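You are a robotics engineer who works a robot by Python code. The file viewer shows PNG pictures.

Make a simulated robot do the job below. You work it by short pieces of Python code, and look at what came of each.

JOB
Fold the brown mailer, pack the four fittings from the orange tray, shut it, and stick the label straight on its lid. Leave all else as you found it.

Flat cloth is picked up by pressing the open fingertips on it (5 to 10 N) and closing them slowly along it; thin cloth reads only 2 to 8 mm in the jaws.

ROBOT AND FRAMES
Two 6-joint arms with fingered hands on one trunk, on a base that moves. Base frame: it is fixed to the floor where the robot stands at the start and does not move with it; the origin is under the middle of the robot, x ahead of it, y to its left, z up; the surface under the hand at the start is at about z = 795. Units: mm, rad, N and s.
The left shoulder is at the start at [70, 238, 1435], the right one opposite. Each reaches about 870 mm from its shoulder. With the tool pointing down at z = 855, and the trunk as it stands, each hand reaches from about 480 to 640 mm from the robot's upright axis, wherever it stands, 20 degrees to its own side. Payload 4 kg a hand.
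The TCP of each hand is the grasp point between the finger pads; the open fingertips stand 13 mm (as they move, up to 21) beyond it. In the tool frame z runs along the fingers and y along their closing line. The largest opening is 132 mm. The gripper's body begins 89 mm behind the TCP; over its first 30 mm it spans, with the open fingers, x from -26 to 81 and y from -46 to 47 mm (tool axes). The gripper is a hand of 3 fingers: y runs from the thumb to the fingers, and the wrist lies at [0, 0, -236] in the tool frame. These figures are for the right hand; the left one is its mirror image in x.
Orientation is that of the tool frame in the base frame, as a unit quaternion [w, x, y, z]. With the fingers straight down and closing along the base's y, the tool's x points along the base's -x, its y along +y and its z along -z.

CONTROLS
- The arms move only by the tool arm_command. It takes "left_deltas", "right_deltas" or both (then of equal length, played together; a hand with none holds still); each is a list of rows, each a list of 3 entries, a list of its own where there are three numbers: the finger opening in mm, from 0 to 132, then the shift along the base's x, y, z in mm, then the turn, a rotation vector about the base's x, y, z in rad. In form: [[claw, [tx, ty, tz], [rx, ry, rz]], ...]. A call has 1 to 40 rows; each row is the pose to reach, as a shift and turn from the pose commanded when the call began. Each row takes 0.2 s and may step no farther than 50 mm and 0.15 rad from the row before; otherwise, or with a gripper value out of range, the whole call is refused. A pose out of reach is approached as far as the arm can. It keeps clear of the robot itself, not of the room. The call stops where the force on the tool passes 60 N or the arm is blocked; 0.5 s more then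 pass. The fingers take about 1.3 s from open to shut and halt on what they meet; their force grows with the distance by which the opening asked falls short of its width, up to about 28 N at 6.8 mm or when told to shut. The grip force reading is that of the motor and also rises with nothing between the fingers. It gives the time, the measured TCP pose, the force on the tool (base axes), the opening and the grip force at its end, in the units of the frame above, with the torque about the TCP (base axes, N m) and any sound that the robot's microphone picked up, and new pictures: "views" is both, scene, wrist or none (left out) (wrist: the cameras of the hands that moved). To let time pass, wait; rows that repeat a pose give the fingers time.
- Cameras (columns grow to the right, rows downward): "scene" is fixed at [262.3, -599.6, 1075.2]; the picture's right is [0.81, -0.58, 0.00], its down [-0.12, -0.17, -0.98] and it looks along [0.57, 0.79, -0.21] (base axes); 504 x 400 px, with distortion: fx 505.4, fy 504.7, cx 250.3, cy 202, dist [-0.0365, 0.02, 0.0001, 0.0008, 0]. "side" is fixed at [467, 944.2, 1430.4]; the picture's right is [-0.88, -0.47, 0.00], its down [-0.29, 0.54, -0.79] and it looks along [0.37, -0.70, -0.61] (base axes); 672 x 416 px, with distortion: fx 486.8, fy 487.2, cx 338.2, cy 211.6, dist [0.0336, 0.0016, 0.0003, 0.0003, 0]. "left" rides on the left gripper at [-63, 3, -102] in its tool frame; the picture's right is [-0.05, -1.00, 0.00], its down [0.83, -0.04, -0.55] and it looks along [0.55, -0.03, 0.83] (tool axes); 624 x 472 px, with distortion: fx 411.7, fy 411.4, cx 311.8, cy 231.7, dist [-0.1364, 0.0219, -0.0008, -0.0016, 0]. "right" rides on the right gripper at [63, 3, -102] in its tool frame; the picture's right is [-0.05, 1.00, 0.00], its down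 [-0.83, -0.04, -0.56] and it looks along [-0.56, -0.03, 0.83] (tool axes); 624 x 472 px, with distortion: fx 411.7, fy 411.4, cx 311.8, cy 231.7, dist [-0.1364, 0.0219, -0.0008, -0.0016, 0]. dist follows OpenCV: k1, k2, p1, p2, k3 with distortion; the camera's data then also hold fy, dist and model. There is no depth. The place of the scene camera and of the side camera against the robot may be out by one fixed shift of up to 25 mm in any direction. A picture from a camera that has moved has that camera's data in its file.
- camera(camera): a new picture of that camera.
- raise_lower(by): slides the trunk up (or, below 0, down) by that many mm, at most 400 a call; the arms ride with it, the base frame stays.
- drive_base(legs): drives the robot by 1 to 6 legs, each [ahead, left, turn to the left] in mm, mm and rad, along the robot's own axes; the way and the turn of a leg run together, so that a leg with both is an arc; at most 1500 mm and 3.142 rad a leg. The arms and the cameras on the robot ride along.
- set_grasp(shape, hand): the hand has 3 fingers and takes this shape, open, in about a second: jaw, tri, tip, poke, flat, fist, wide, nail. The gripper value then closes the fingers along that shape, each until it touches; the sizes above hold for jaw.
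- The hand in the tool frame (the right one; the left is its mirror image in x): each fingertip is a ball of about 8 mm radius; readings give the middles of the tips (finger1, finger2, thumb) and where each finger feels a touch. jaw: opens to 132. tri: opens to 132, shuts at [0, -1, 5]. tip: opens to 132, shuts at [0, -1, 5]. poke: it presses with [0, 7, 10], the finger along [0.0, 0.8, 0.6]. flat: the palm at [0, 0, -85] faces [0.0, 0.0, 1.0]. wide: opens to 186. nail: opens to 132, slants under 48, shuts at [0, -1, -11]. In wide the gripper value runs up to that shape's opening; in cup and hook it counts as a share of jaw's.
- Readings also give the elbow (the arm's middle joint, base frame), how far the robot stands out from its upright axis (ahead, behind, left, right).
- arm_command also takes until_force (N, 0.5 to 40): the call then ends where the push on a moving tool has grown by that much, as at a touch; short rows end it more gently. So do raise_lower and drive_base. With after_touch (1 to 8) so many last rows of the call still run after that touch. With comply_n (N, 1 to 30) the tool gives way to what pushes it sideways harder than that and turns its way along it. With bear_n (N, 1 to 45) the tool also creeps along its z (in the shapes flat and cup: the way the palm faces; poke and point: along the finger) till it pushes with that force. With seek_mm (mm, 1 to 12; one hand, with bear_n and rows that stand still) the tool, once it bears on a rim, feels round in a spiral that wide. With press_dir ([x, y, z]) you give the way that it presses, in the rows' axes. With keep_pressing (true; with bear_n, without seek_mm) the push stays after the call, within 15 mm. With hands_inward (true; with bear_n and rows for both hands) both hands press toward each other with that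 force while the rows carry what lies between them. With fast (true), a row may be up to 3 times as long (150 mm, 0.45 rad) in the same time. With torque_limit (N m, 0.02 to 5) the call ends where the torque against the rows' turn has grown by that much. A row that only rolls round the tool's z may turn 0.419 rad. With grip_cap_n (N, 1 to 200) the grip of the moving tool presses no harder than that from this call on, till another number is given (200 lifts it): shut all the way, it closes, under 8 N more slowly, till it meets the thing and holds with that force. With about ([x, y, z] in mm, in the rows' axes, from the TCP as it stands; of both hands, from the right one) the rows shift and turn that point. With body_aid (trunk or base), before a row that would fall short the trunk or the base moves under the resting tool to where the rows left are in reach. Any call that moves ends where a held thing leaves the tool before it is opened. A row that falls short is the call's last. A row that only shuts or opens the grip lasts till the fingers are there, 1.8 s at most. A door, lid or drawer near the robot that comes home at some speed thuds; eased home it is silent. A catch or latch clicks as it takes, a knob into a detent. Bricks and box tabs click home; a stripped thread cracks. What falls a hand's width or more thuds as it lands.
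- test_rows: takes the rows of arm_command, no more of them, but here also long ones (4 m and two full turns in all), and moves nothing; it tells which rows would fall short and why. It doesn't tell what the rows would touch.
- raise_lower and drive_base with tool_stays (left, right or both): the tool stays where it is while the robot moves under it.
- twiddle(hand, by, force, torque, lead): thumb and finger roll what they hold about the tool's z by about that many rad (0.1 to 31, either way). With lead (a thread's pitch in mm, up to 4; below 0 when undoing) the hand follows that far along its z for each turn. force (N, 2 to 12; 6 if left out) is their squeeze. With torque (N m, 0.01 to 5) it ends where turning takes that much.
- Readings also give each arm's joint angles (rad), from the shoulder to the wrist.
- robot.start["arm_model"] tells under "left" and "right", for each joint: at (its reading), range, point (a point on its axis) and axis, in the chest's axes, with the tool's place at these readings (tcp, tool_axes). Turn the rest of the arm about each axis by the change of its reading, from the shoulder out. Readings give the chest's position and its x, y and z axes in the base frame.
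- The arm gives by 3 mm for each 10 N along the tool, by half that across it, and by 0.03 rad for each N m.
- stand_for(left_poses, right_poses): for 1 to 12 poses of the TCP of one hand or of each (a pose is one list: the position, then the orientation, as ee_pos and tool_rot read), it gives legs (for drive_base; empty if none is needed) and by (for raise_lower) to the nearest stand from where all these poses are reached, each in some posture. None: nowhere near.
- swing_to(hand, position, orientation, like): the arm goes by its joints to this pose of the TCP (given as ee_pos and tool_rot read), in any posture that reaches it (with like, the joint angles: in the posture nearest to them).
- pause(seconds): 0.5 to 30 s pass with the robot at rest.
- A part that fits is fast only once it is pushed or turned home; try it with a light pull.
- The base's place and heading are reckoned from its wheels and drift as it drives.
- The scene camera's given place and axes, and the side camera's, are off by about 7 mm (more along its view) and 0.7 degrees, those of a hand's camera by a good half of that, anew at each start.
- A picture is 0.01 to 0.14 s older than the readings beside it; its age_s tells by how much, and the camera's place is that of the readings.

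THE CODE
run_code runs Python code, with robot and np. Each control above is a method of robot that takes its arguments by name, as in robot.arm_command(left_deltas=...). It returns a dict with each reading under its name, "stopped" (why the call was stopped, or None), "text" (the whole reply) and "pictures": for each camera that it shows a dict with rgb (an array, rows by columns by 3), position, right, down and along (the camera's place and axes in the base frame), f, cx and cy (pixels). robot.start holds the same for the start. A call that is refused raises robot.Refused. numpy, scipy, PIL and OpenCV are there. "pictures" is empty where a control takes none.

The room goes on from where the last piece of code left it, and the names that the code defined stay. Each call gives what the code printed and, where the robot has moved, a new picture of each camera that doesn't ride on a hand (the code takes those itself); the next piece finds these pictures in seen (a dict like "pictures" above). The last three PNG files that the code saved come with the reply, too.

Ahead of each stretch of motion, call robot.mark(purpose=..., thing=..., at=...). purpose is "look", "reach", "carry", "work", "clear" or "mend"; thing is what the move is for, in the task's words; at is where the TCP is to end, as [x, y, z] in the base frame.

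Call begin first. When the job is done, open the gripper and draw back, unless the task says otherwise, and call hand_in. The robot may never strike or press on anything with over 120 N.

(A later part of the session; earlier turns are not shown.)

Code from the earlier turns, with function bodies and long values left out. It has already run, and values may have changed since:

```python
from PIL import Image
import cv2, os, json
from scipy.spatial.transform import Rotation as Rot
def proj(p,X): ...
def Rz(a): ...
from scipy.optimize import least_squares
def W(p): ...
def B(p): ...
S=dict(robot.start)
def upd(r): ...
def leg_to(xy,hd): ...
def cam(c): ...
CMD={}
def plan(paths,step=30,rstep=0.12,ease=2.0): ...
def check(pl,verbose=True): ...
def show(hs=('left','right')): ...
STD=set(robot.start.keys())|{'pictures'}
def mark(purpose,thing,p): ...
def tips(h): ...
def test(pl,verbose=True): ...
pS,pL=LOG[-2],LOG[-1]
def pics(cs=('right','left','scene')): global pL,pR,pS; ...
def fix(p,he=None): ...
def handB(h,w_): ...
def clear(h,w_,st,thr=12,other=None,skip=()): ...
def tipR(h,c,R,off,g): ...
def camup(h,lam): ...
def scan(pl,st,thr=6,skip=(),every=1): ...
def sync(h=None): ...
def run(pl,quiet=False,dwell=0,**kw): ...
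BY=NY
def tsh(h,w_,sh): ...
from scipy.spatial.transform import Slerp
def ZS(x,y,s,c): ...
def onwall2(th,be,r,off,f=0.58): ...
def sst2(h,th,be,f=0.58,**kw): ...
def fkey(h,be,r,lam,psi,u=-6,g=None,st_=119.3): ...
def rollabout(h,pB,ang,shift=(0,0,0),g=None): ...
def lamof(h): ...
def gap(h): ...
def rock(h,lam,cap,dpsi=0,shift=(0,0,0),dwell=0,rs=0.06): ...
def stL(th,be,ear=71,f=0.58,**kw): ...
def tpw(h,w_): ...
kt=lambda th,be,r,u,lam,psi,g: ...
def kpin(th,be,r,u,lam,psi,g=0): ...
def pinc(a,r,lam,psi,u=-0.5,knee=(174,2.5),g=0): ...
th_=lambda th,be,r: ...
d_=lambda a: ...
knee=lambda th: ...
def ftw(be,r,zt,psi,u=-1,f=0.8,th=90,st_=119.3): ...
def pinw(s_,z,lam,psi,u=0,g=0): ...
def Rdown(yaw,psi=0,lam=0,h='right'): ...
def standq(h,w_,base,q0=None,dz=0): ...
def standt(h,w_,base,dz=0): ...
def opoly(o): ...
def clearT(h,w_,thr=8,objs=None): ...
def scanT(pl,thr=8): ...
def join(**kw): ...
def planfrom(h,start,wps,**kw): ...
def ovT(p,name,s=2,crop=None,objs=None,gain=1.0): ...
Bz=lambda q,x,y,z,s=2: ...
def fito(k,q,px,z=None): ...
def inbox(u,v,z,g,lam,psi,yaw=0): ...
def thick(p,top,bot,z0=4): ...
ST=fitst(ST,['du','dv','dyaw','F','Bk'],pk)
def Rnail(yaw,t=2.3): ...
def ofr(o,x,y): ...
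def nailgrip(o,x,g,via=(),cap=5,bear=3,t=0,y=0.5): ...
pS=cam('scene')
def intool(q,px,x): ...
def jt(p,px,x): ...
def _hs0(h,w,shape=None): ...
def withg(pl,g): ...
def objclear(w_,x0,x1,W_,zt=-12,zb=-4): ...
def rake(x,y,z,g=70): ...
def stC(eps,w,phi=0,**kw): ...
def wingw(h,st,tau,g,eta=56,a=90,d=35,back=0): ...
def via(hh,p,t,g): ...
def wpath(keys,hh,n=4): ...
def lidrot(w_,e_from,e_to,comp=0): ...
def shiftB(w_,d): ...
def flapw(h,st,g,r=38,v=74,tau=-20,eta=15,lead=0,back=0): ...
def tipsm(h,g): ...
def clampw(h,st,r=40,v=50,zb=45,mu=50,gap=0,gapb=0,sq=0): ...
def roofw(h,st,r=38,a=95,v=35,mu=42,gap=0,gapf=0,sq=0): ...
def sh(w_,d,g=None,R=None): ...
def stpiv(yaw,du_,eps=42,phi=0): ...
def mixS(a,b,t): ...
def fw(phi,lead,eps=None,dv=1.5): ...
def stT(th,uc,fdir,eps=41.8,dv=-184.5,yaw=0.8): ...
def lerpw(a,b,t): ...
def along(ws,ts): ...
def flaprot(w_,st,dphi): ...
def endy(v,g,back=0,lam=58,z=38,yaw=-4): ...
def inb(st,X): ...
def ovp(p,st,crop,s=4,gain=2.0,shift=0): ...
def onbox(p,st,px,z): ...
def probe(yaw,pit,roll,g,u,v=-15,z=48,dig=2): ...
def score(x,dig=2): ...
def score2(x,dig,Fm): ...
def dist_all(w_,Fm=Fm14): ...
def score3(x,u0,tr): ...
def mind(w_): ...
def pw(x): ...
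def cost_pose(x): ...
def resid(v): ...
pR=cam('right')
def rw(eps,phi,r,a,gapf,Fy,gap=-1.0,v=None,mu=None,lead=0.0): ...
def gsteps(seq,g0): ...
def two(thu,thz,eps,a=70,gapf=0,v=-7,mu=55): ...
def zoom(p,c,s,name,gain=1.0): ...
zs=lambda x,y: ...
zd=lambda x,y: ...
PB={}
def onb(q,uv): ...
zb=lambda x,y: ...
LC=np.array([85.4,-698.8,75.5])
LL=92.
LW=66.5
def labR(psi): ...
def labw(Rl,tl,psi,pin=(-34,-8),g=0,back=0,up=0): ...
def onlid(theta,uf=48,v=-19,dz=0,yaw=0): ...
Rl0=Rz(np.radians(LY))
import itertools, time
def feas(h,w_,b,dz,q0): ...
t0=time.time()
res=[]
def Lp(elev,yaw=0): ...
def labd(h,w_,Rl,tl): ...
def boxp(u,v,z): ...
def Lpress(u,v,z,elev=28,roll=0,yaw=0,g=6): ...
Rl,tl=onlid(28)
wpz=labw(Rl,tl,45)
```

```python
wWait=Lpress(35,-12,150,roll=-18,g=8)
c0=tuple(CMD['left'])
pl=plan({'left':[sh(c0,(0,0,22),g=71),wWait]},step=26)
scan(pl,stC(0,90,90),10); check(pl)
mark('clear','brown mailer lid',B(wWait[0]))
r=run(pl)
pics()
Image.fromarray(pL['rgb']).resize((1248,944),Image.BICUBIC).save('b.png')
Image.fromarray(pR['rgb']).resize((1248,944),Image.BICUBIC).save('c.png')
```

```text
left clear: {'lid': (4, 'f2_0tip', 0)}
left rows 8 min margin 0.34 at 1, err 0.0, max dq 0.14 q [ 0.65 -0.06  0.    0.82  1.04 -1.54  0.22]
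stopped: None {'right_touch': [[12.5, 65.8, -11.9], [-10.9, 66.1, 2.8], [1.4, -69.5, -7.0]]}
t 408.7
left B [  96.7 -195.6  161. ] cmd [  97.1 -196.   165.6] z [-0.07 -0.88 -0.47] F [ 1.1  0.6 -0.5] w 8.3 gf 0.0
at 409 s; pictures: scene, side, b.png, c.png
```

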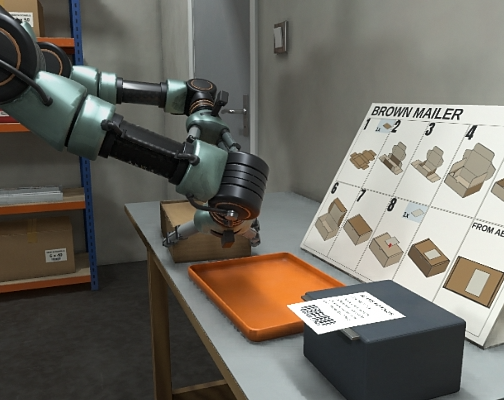

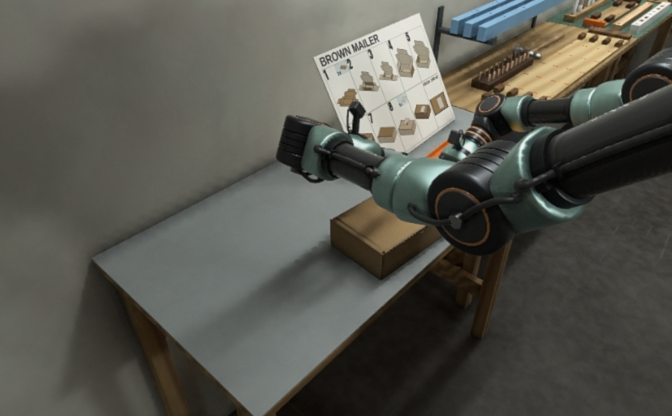

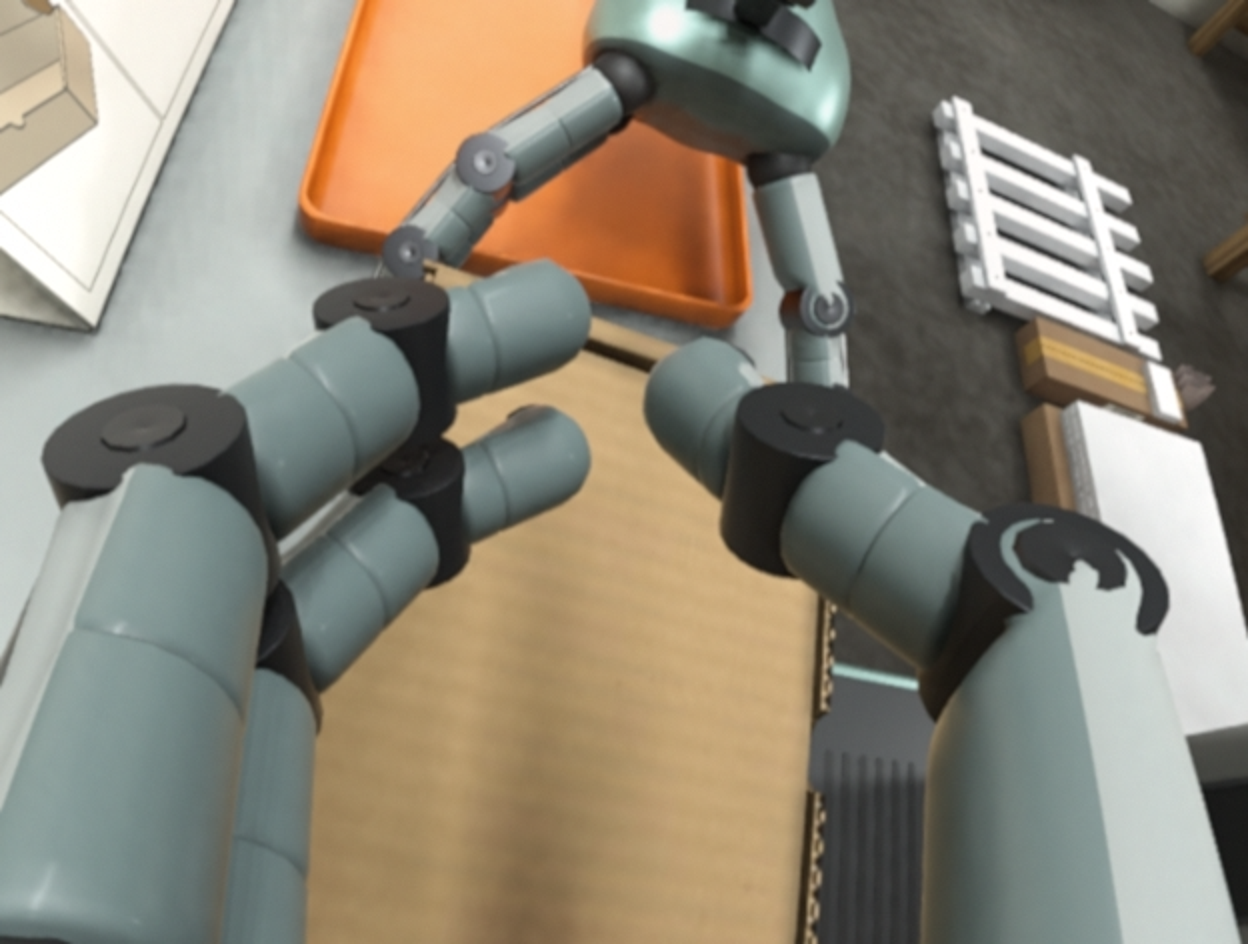

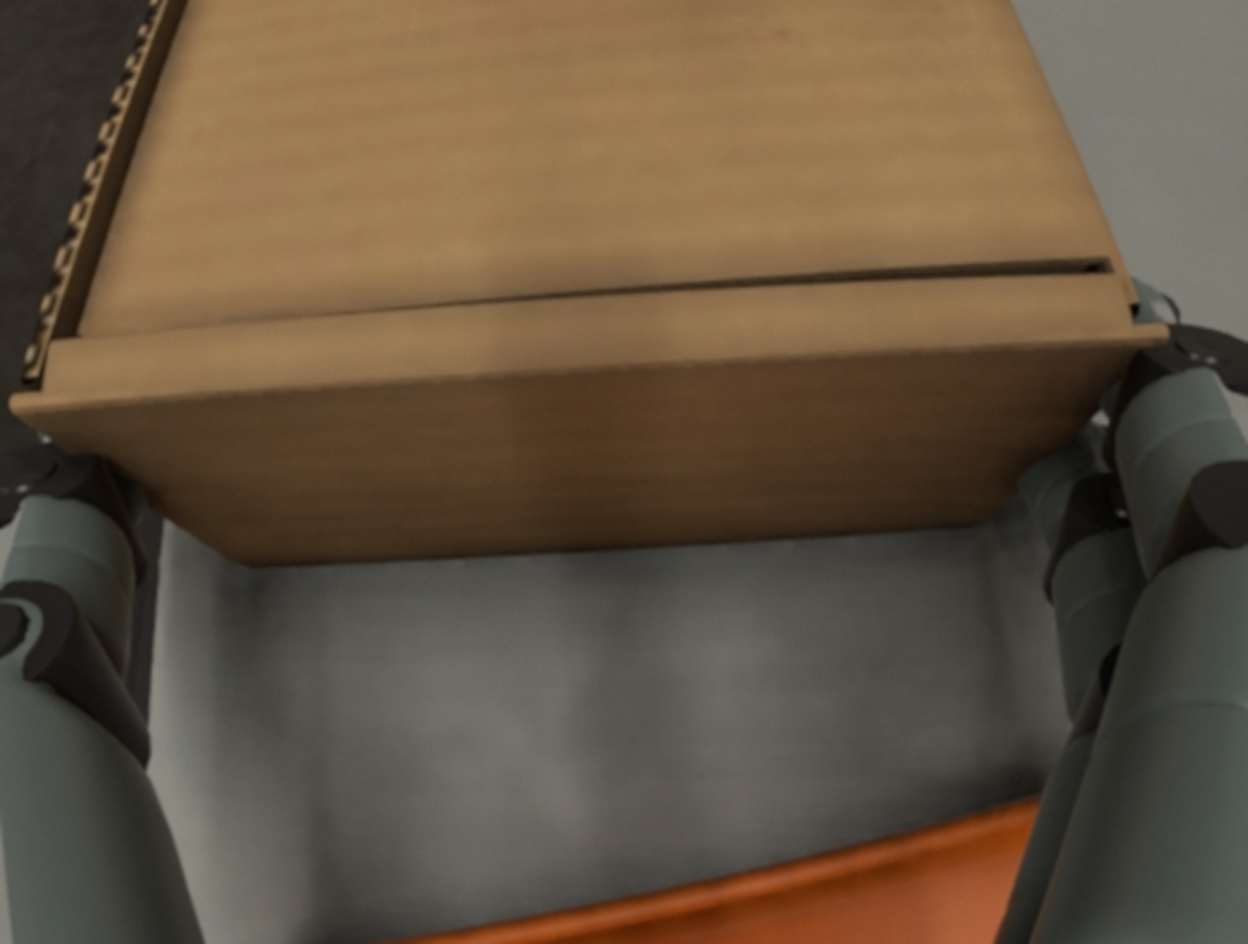

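```python
PSI=45
wq=labw(Rl0,LC,PSI,back=62,g=30); wq1=sh(wq,(0,130,120))
c0=tuple(CMD['right']); zb_=(Rz(BY).T@c0[1])[:,2]
w1=sh(c0,(0,0,0),g=158); w2=sh(c0,-zb_*42+np.array([0,0,4]),g=160)
w3=(W((35,-450,150)),Slerp([0,1],Rot.from_matrix(np.array([c0[1],wq1[1]])))(0.35).as_matrix(),100)
s1=[sh(c0,(0,0,0),g=150),sh(c0,-zb_*2,g=160)]
s2=planfrom('right',s1[-1],[w2,w3,wq1],step=34,rstep=0.135)
plR={'right':s1+s2}
scan(plR,stC(0,90,90),10); check(plR); print(test(plR))
print([clearT('right',w_,20,{}) for w_ in plR['right'][::3]])
print(B(wq[0]),B(wq1[0]))
```

```text
right clear: {'F': (5, 'th_0', 0), 'Bk': (5, 'f1_0', 0), 'eBR': (6, 'f1_1', 0), 'eFR': (5, 'th_0', 0), 'oR': (2, 'f1_1', 0), 'tR': (6, 'f1_1', 0), 'iR': (10, 'f1_1', 0)}
right rows 18 min margin 0.29 at 17, err 0.0, max dq 0.22 q [-0.    0.78  0.    0.95  2.57 -1.32 -2.02]
True
[{}, {}, {}, {}, {}, {}]
[   6.9896848  -757.15693237   75.5       ] [   6.9896848  -627.15693237  195.5       ]
at 409 s; pictures: scene, side
```

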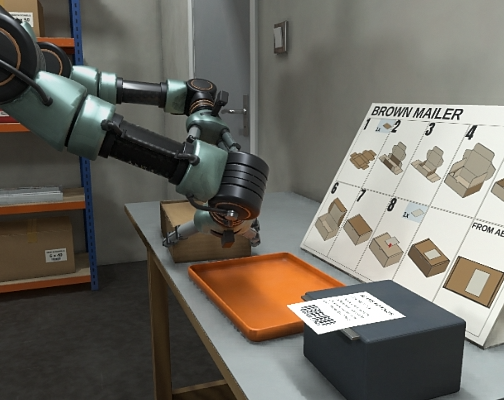

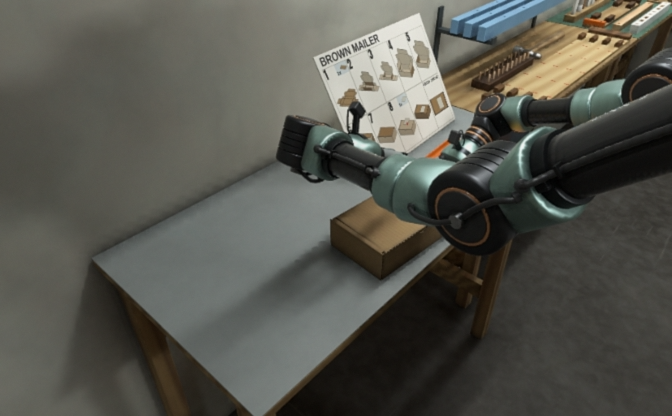

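```python
def prd(w_):
    X,r,nm=handB('right',w_); Y=(X-np.array([126,-696.5,0]))@Rz(np.radians(2.5))
    d=np.linalg.norm(np.c_[np.maximum(abs(Y[:,0])-55,0),np.maximum(abs(Y[:,1])-60,0),np.maximum(Y[:,2]-75,0)],axis=1)-r
    d2=np.linalg.norm(np.c_[np.maximum(abs(Y[:,0]+57)-4,0),np.maximum(abs(Y[:,1])-50,0),np.maximum(abs(Y[:,2]-73)-2,0)],axis=1)-r
    return ('printer',round(d.min()),nm[d.argmin()],'bar',round(d2.min()),nm[d2.argmin()],'low',round((X[:,2]-r).min()))
print(min(prd(w_)[1] for w_ in plR['right']), prd(wq), prd(labw(Rl0,LC,PSI)), prd(labw(Rl0,LC,PSI,g=30)))
s1=[sh(c0,(0,0,0),g=158)]
s2=planfrom('right',s1[-1],[w2,w3,wq1],step=34,rstep=0.135)
plR={'right':s1+s2}
mark('reach','label',B(wq1[0]))
r=run(plR)
pics()
Image.fromarray(pL['rgb']).resize((1248,944),Image.BICUBIC).save('b.png')
Image.fromarray(pR['rgb']).resize((1248,944),Image.BICUBIC).save('c.png')
zoom(pS,(130,170,290,290),6,'a.png',1.3)
```

```text
105 ('printer', 52, 'f2_0tip', 'bar', 47, 'f2_0tip', 'low', 16) ('printer', 6, 'f2_0tip', 'bar', 2, 'f2_0tip', 'low', 20) ('printer', 11, 'th_0tip', 'bar', 14, 'th_0tip', 'low', 16)
t 413.6
right B [   7.6 -628.3  196.3] cmd [   7.  -627.2  195.5] z [0.67 0.74 0.  ] F [ 0.3  0.3 -0.7] w 29.0 gf 0.0
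at 414 s; pictures: scene, side, b.png, c.png, a.png
```

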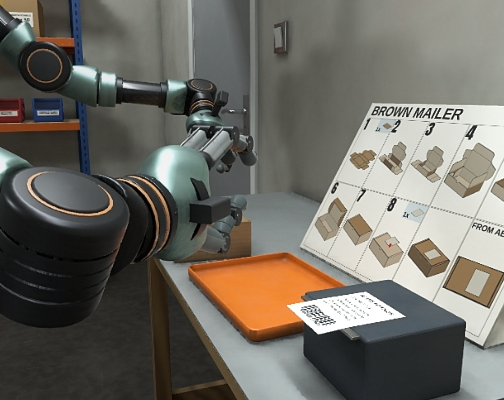

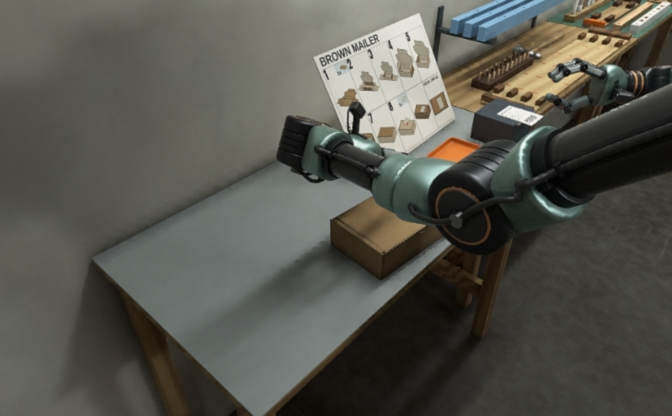

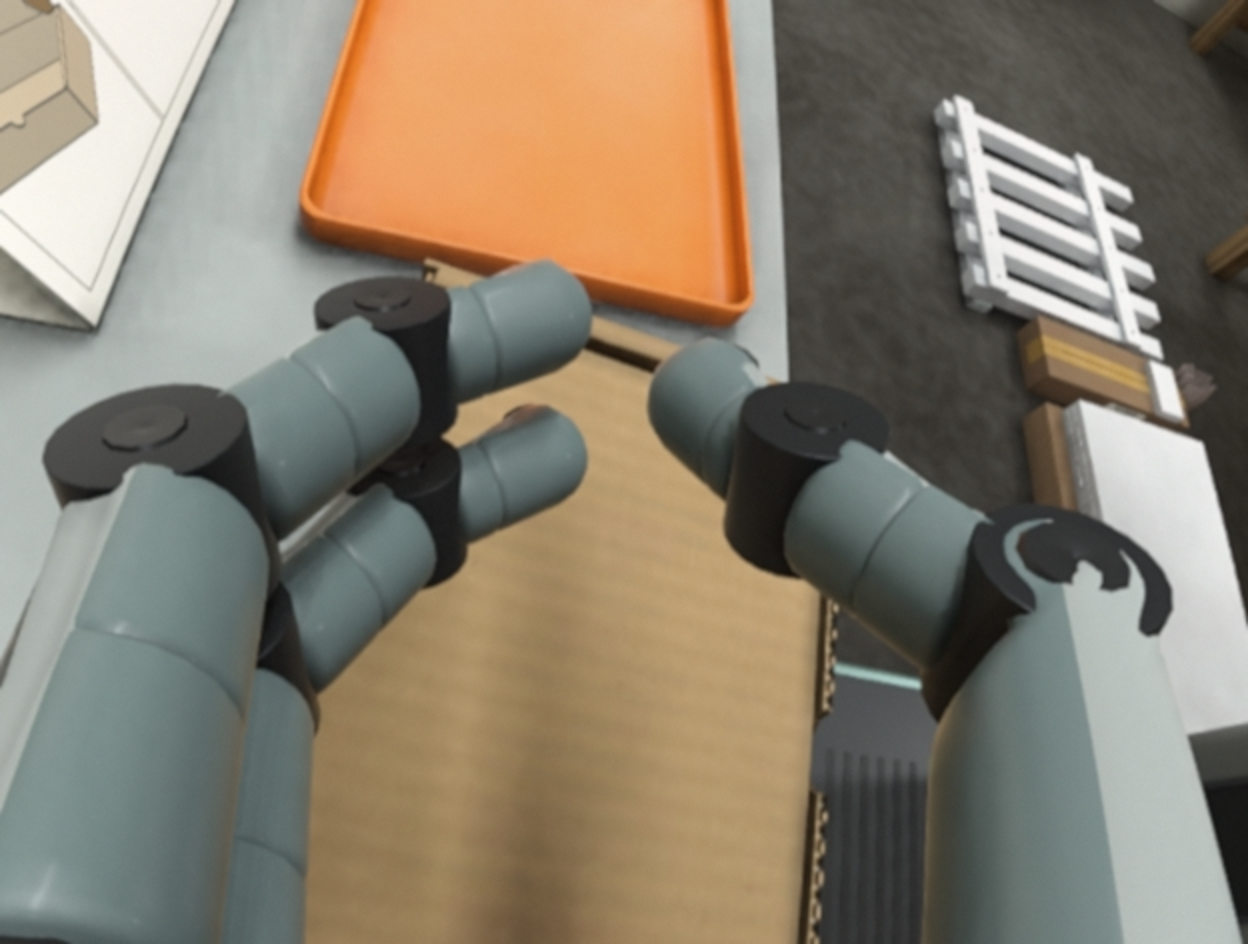

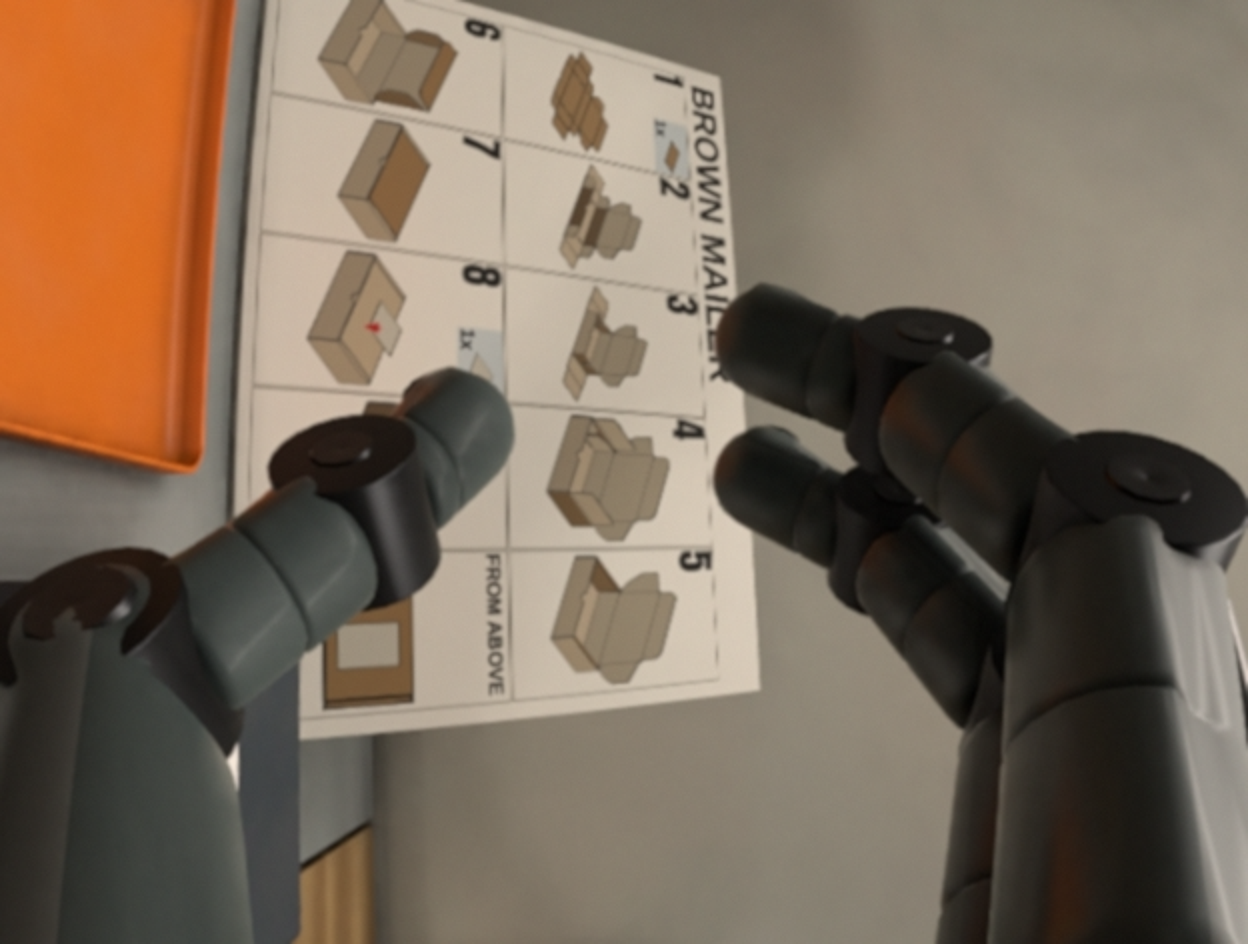

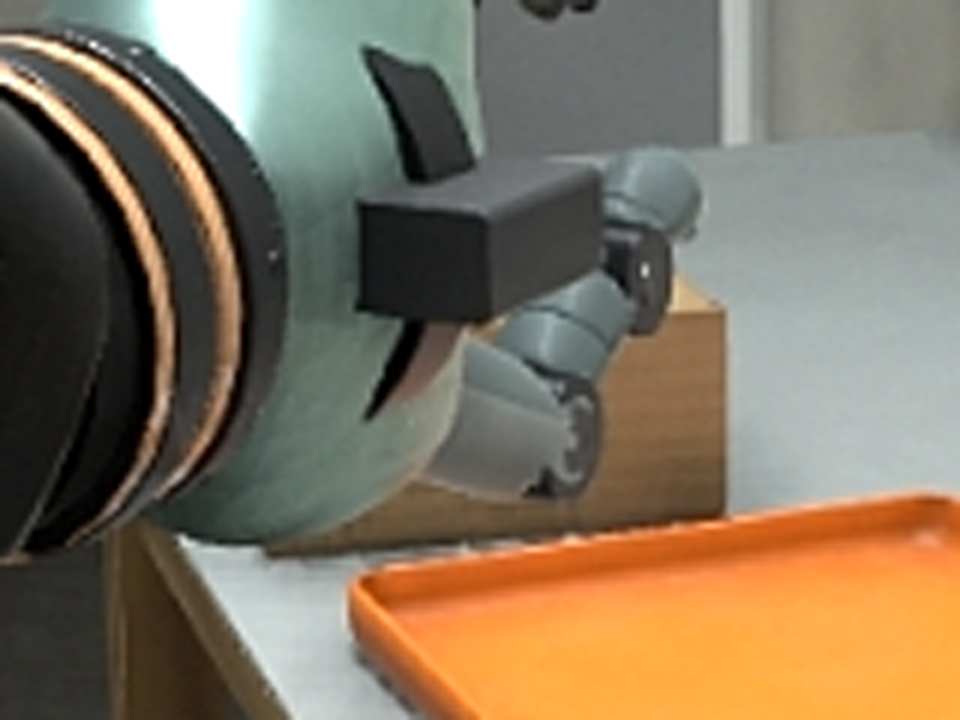

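```python
mark('reach','label',B(wq[0]))
tgt=W((-488,-320,0))
r=upd(robot.drive_base(legs=[leg_to(tgt,BY)])); print(r['stopped'],S['robot x, y, heading'],B((*S['robot x, y, heading'][:2],795)).round(1)); sync(); show()
print({k:v for k,v in r.items() if k not in STD and 'joints allow' not in k})
if not r['stopped'] and abs(B(S['right_ee_pos'])[0]-7)<8:
    r=upd(robot.raise_lower(by=-120,tool_stays='left')); print(r['stopped']); sync(); show()
    print({k:v for k,v in r.items() if k not in STD and 'joints allow' not in k})
pics()
Image.fromarray(pR['rgb']).resize((1248,944),Image.BICUBIC).save('c.png')
zoom(pS,(200,240,440,400),5,'a.png',1.1)
```

```text
None [145.9, 244.9, -0.295] [-4.918e+02 -3.212e+02 -2.000e-01]
left B [  95.6 -323.1  162.6] cmd [  95.6 -323.1  162.6] z [-0.07 -0.88 -0.47] F [-1.1  0.5 -0.6] w 9.4 gf 0.1
right B [   5.3 -754.   195.5] cmd [   5.3 -754.   195.5] z [0.68 0.74 0.  ] F [-0.3 -1.3  0.4] w 29.5 gf 0.0
{}
None
left B [  95.5 -322.8  162.4] cmd [  95.5 -322.8  162.4] z [-0.07 -0.88 -0.47] F [-0.4 -0.7  0.4] w 9.4 gf 0.1
right B [   5.5 -754.5   76.2] cmd [   5.5 -754.5   76.2] z [0.68 0.74 0.  ] F [-1.  -0.3 -0.5] w 29.5 gf 0.1
{}
at 418 s; pictures: scene, side, c.png, a.png
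```

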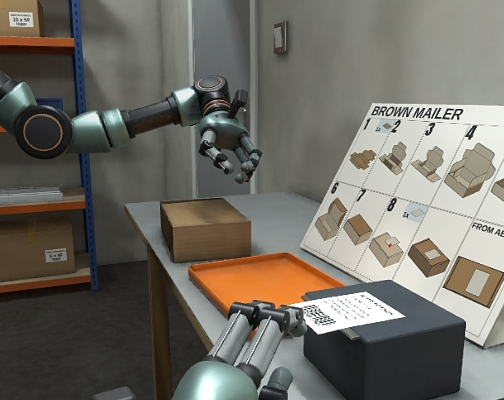

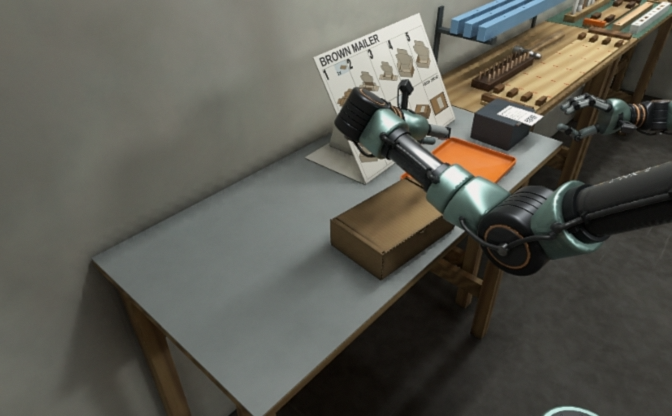

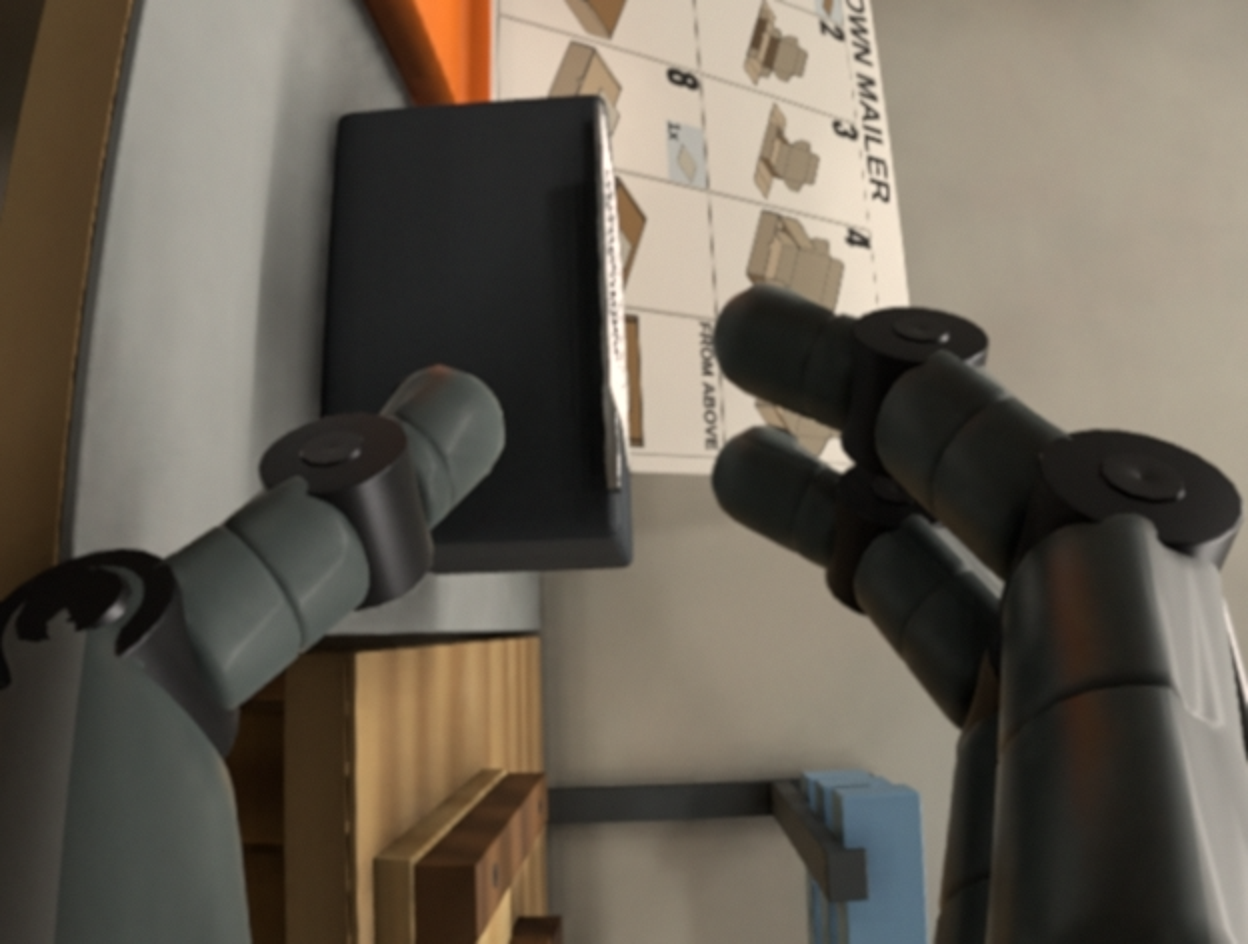

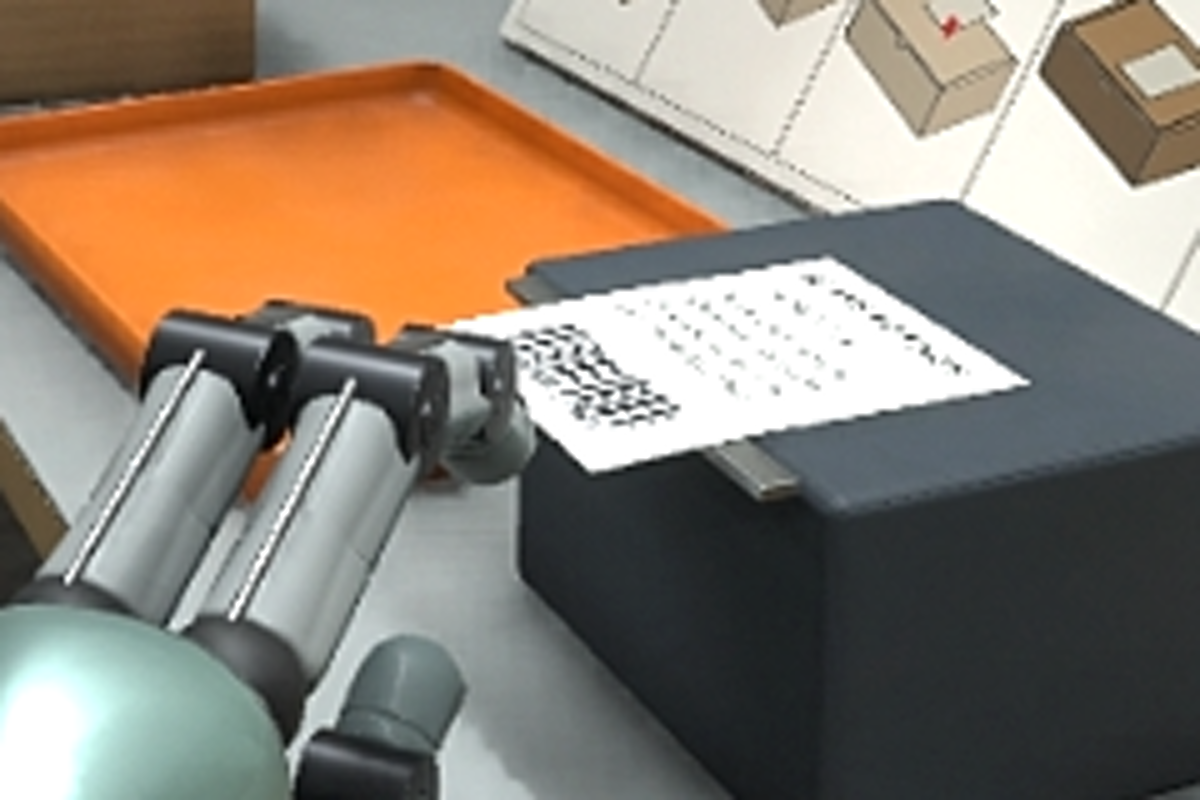

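```python
def labpts(Rl,tl,n=12):
    C=np.array([(-LL/2,LW/2,0),(-LL/2,-LW/2,0),(LL/2,-LW/2,0),(LL/2,LW/2,0)]); return np.vstack([np.linspace(C[i],C[(i+1)%4],n,endpoint=False) for i in range(4)])@Rl.T+tl
def draw(p,name,s,crop=None,pts=(),balls=(),gain=1.0):
    q=fix(p); a=np.clip(np.asarray(p['rgb'])*gain,0,255).astype(np.uint8); c=crop or (0,0,a.shape[1],a.shape[0])
    im=np.ascontiguousarray(cv2.resize(a[c[1]:c[3],c[0]:c[2]],None,fx=s,fy=s,interpolation=cv2.INTER_CUBIC))
    for X in pts:
        uv=(np.ravel(proj(q,W(X)))-c[:2]+0.5)*s-0.5; cv2.circle(im,(int(round(uv[0])),int(round(uv[1]))),2,(255,0,0),-1)
    for X in balls:
        Xw=W(X); uv=(np.ravel(proj(q,Xw))-c[:2]+0.5)*s-0.5; d=(Xw-q['position'])@q['along']; cv2.circle(im,(int(round(uv[0])),int(round(uv[1]))),int(8*q['f']*s/d),(255,255,0),1)
    Image.fromarray(im).save(name)
PRC=[PB['tFL'],PB['bFL'],np.array([75.5,-756,74]),np.array([75.5,-756,0])]
draw(pS,'a.png',5,(200,240,440,400),labpts(Rl0,LC),tips('right'),1.1)
draw(pR,'c.png',4,(140,30,440,300),list(labpts(Rl0,LC))+PRC,tips('right'),1.8)
pD=cam('side'); draw(pD,'b.png',6,(460,70,660,180),labpts(Rl0,LC),tips('right'),1.3)
```

```text
at 418 s; pictures: a.png, c.png, b.png
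```

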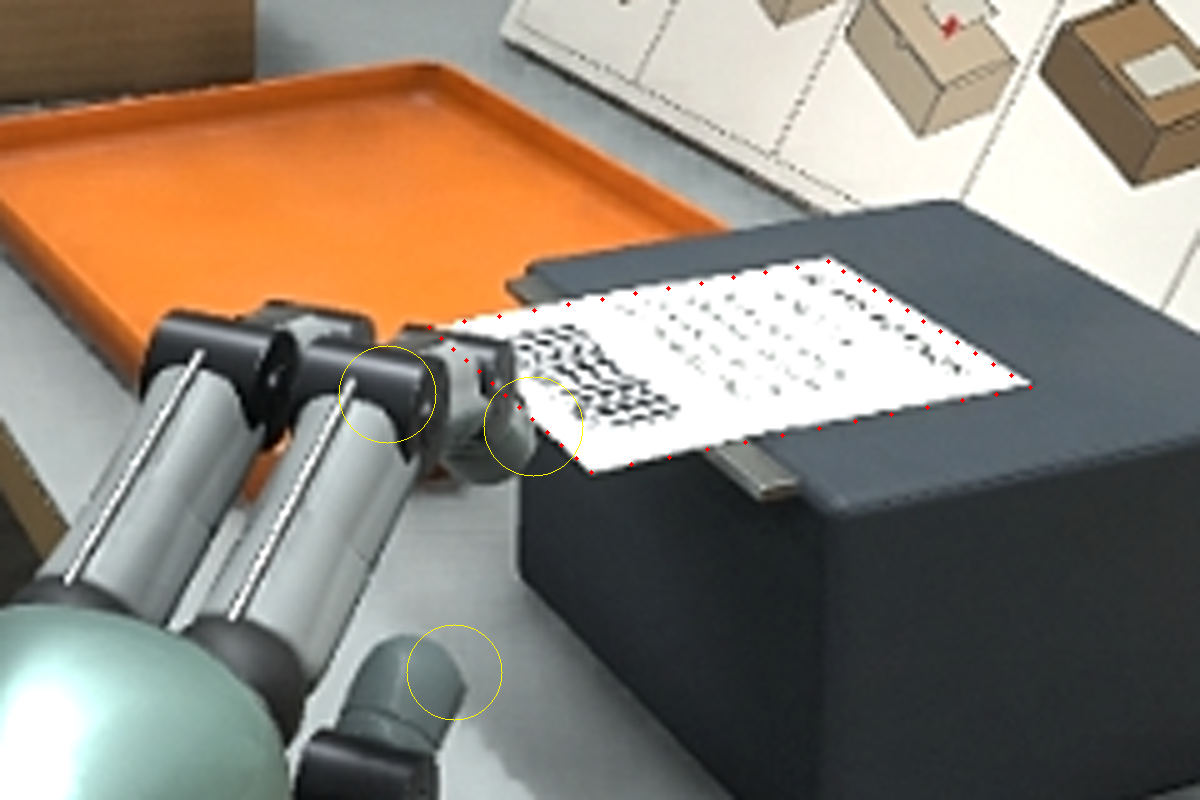

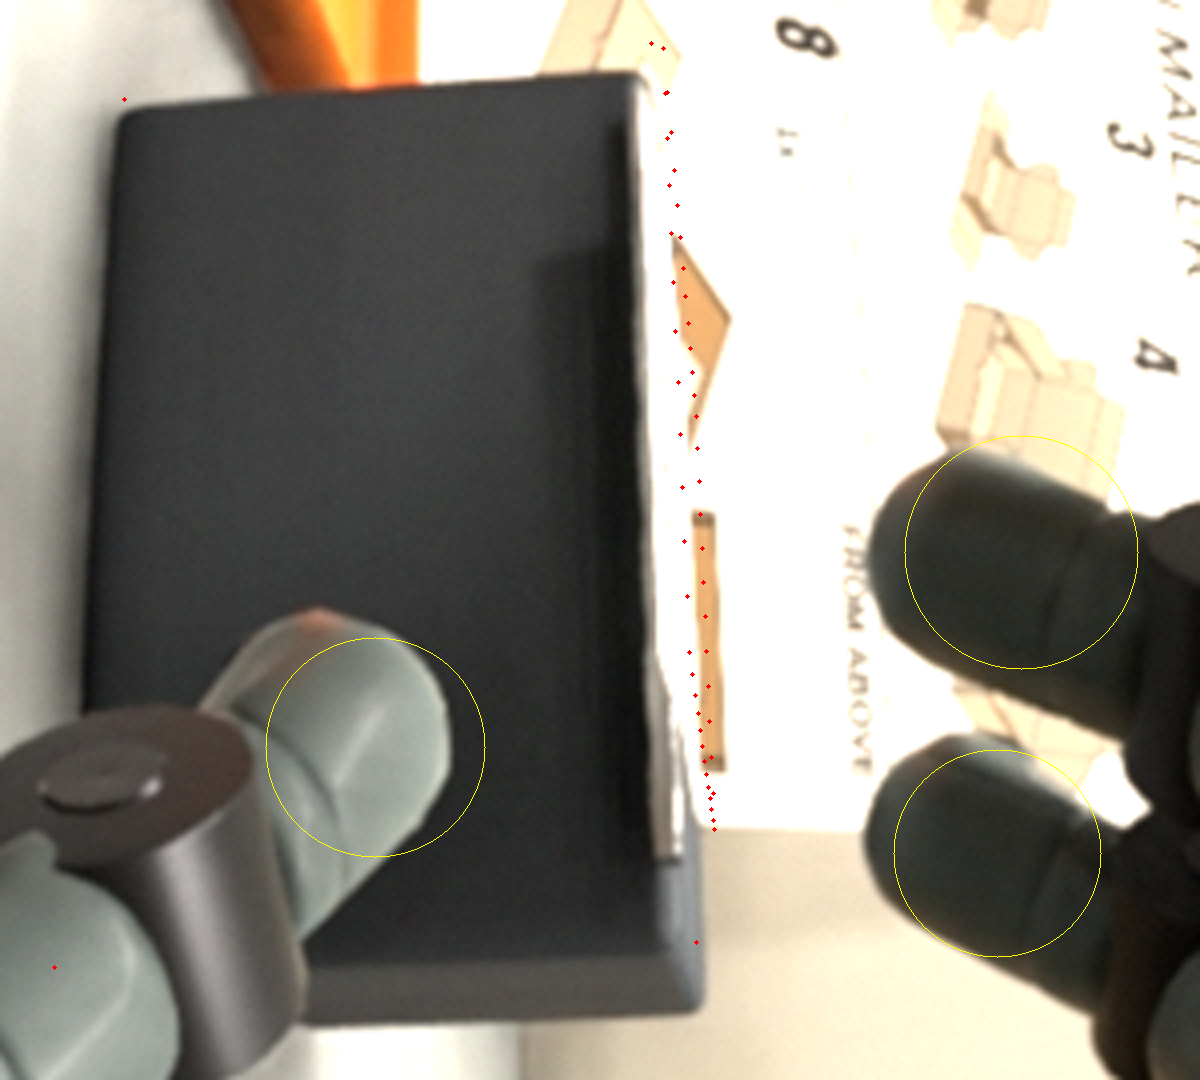

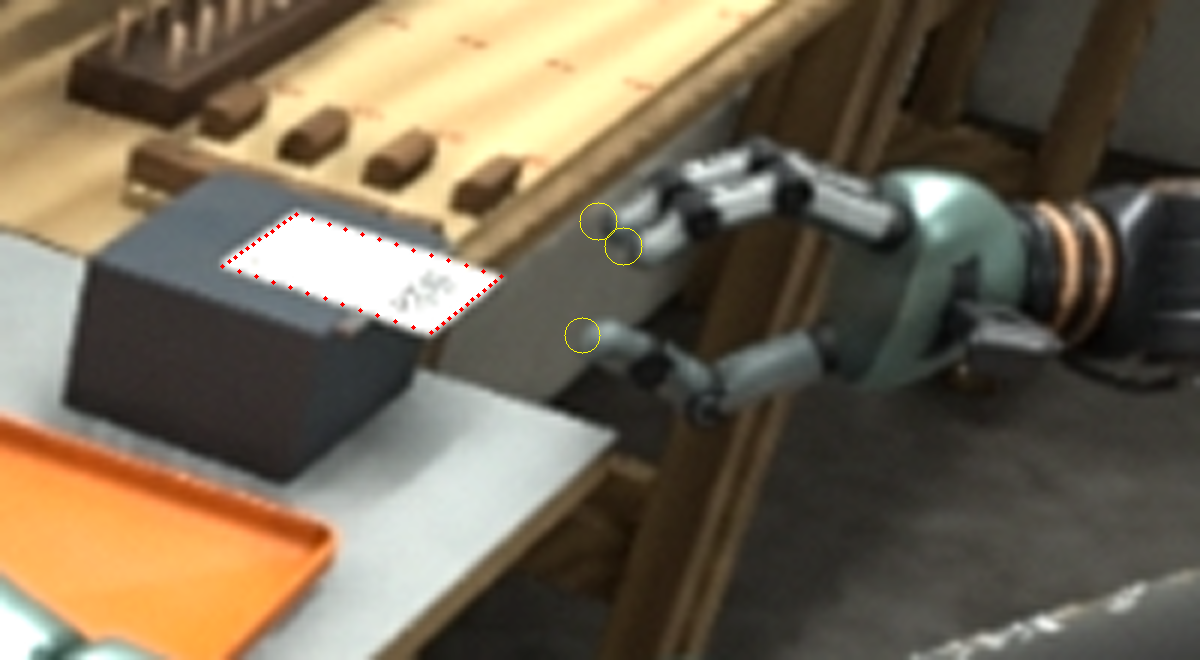

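```python
qS=fix(pS); qD=fix(pD); qR=fix(pR); TR=tips('right')
obs=[(qS,2,ZS(407,683,5,(200,240))),(qS,1,ZS(487,434,5,(200,240))),(qD,2,ZS(607,340,6,(460,70))),(qD,0,ZS(648,250,6,(460,70))),(qD,1,ZS(622,224,6,(460,70)))]
s=least_squares(lambda d:np.concatenate([np.ravel(proj(q,W(TR[i]+d)))-px for q,i,px in obs]),[0,0,0.]); print(s.x.round(1),s.fun.round(1))
OFF=-s.x; OFF[2]=0
LC2=LC+OFF; print(LC2)
draw(pR,'c.png',4,(140,30,440,330),list(labpts(Rl0,LC2))+[p+OFF for p in PRC]+[np.array([182,-752,74])+OFF],tips('right'),1.0)
draw(pS,'a.png',6,(150,70,310,270),[],list(tips('left'))+list(tips('left')-OFF),1.3)
```

```text
[-9.  -2.   0.9] [ 0.1  0.  -0.2  0.1 -0.3 -0.3 -0.1 -0.1  0.1 -0. ]
[  94.42863169 -696.75329417   75.5       ]
at 418 s; pictures: c.png, a.png
```

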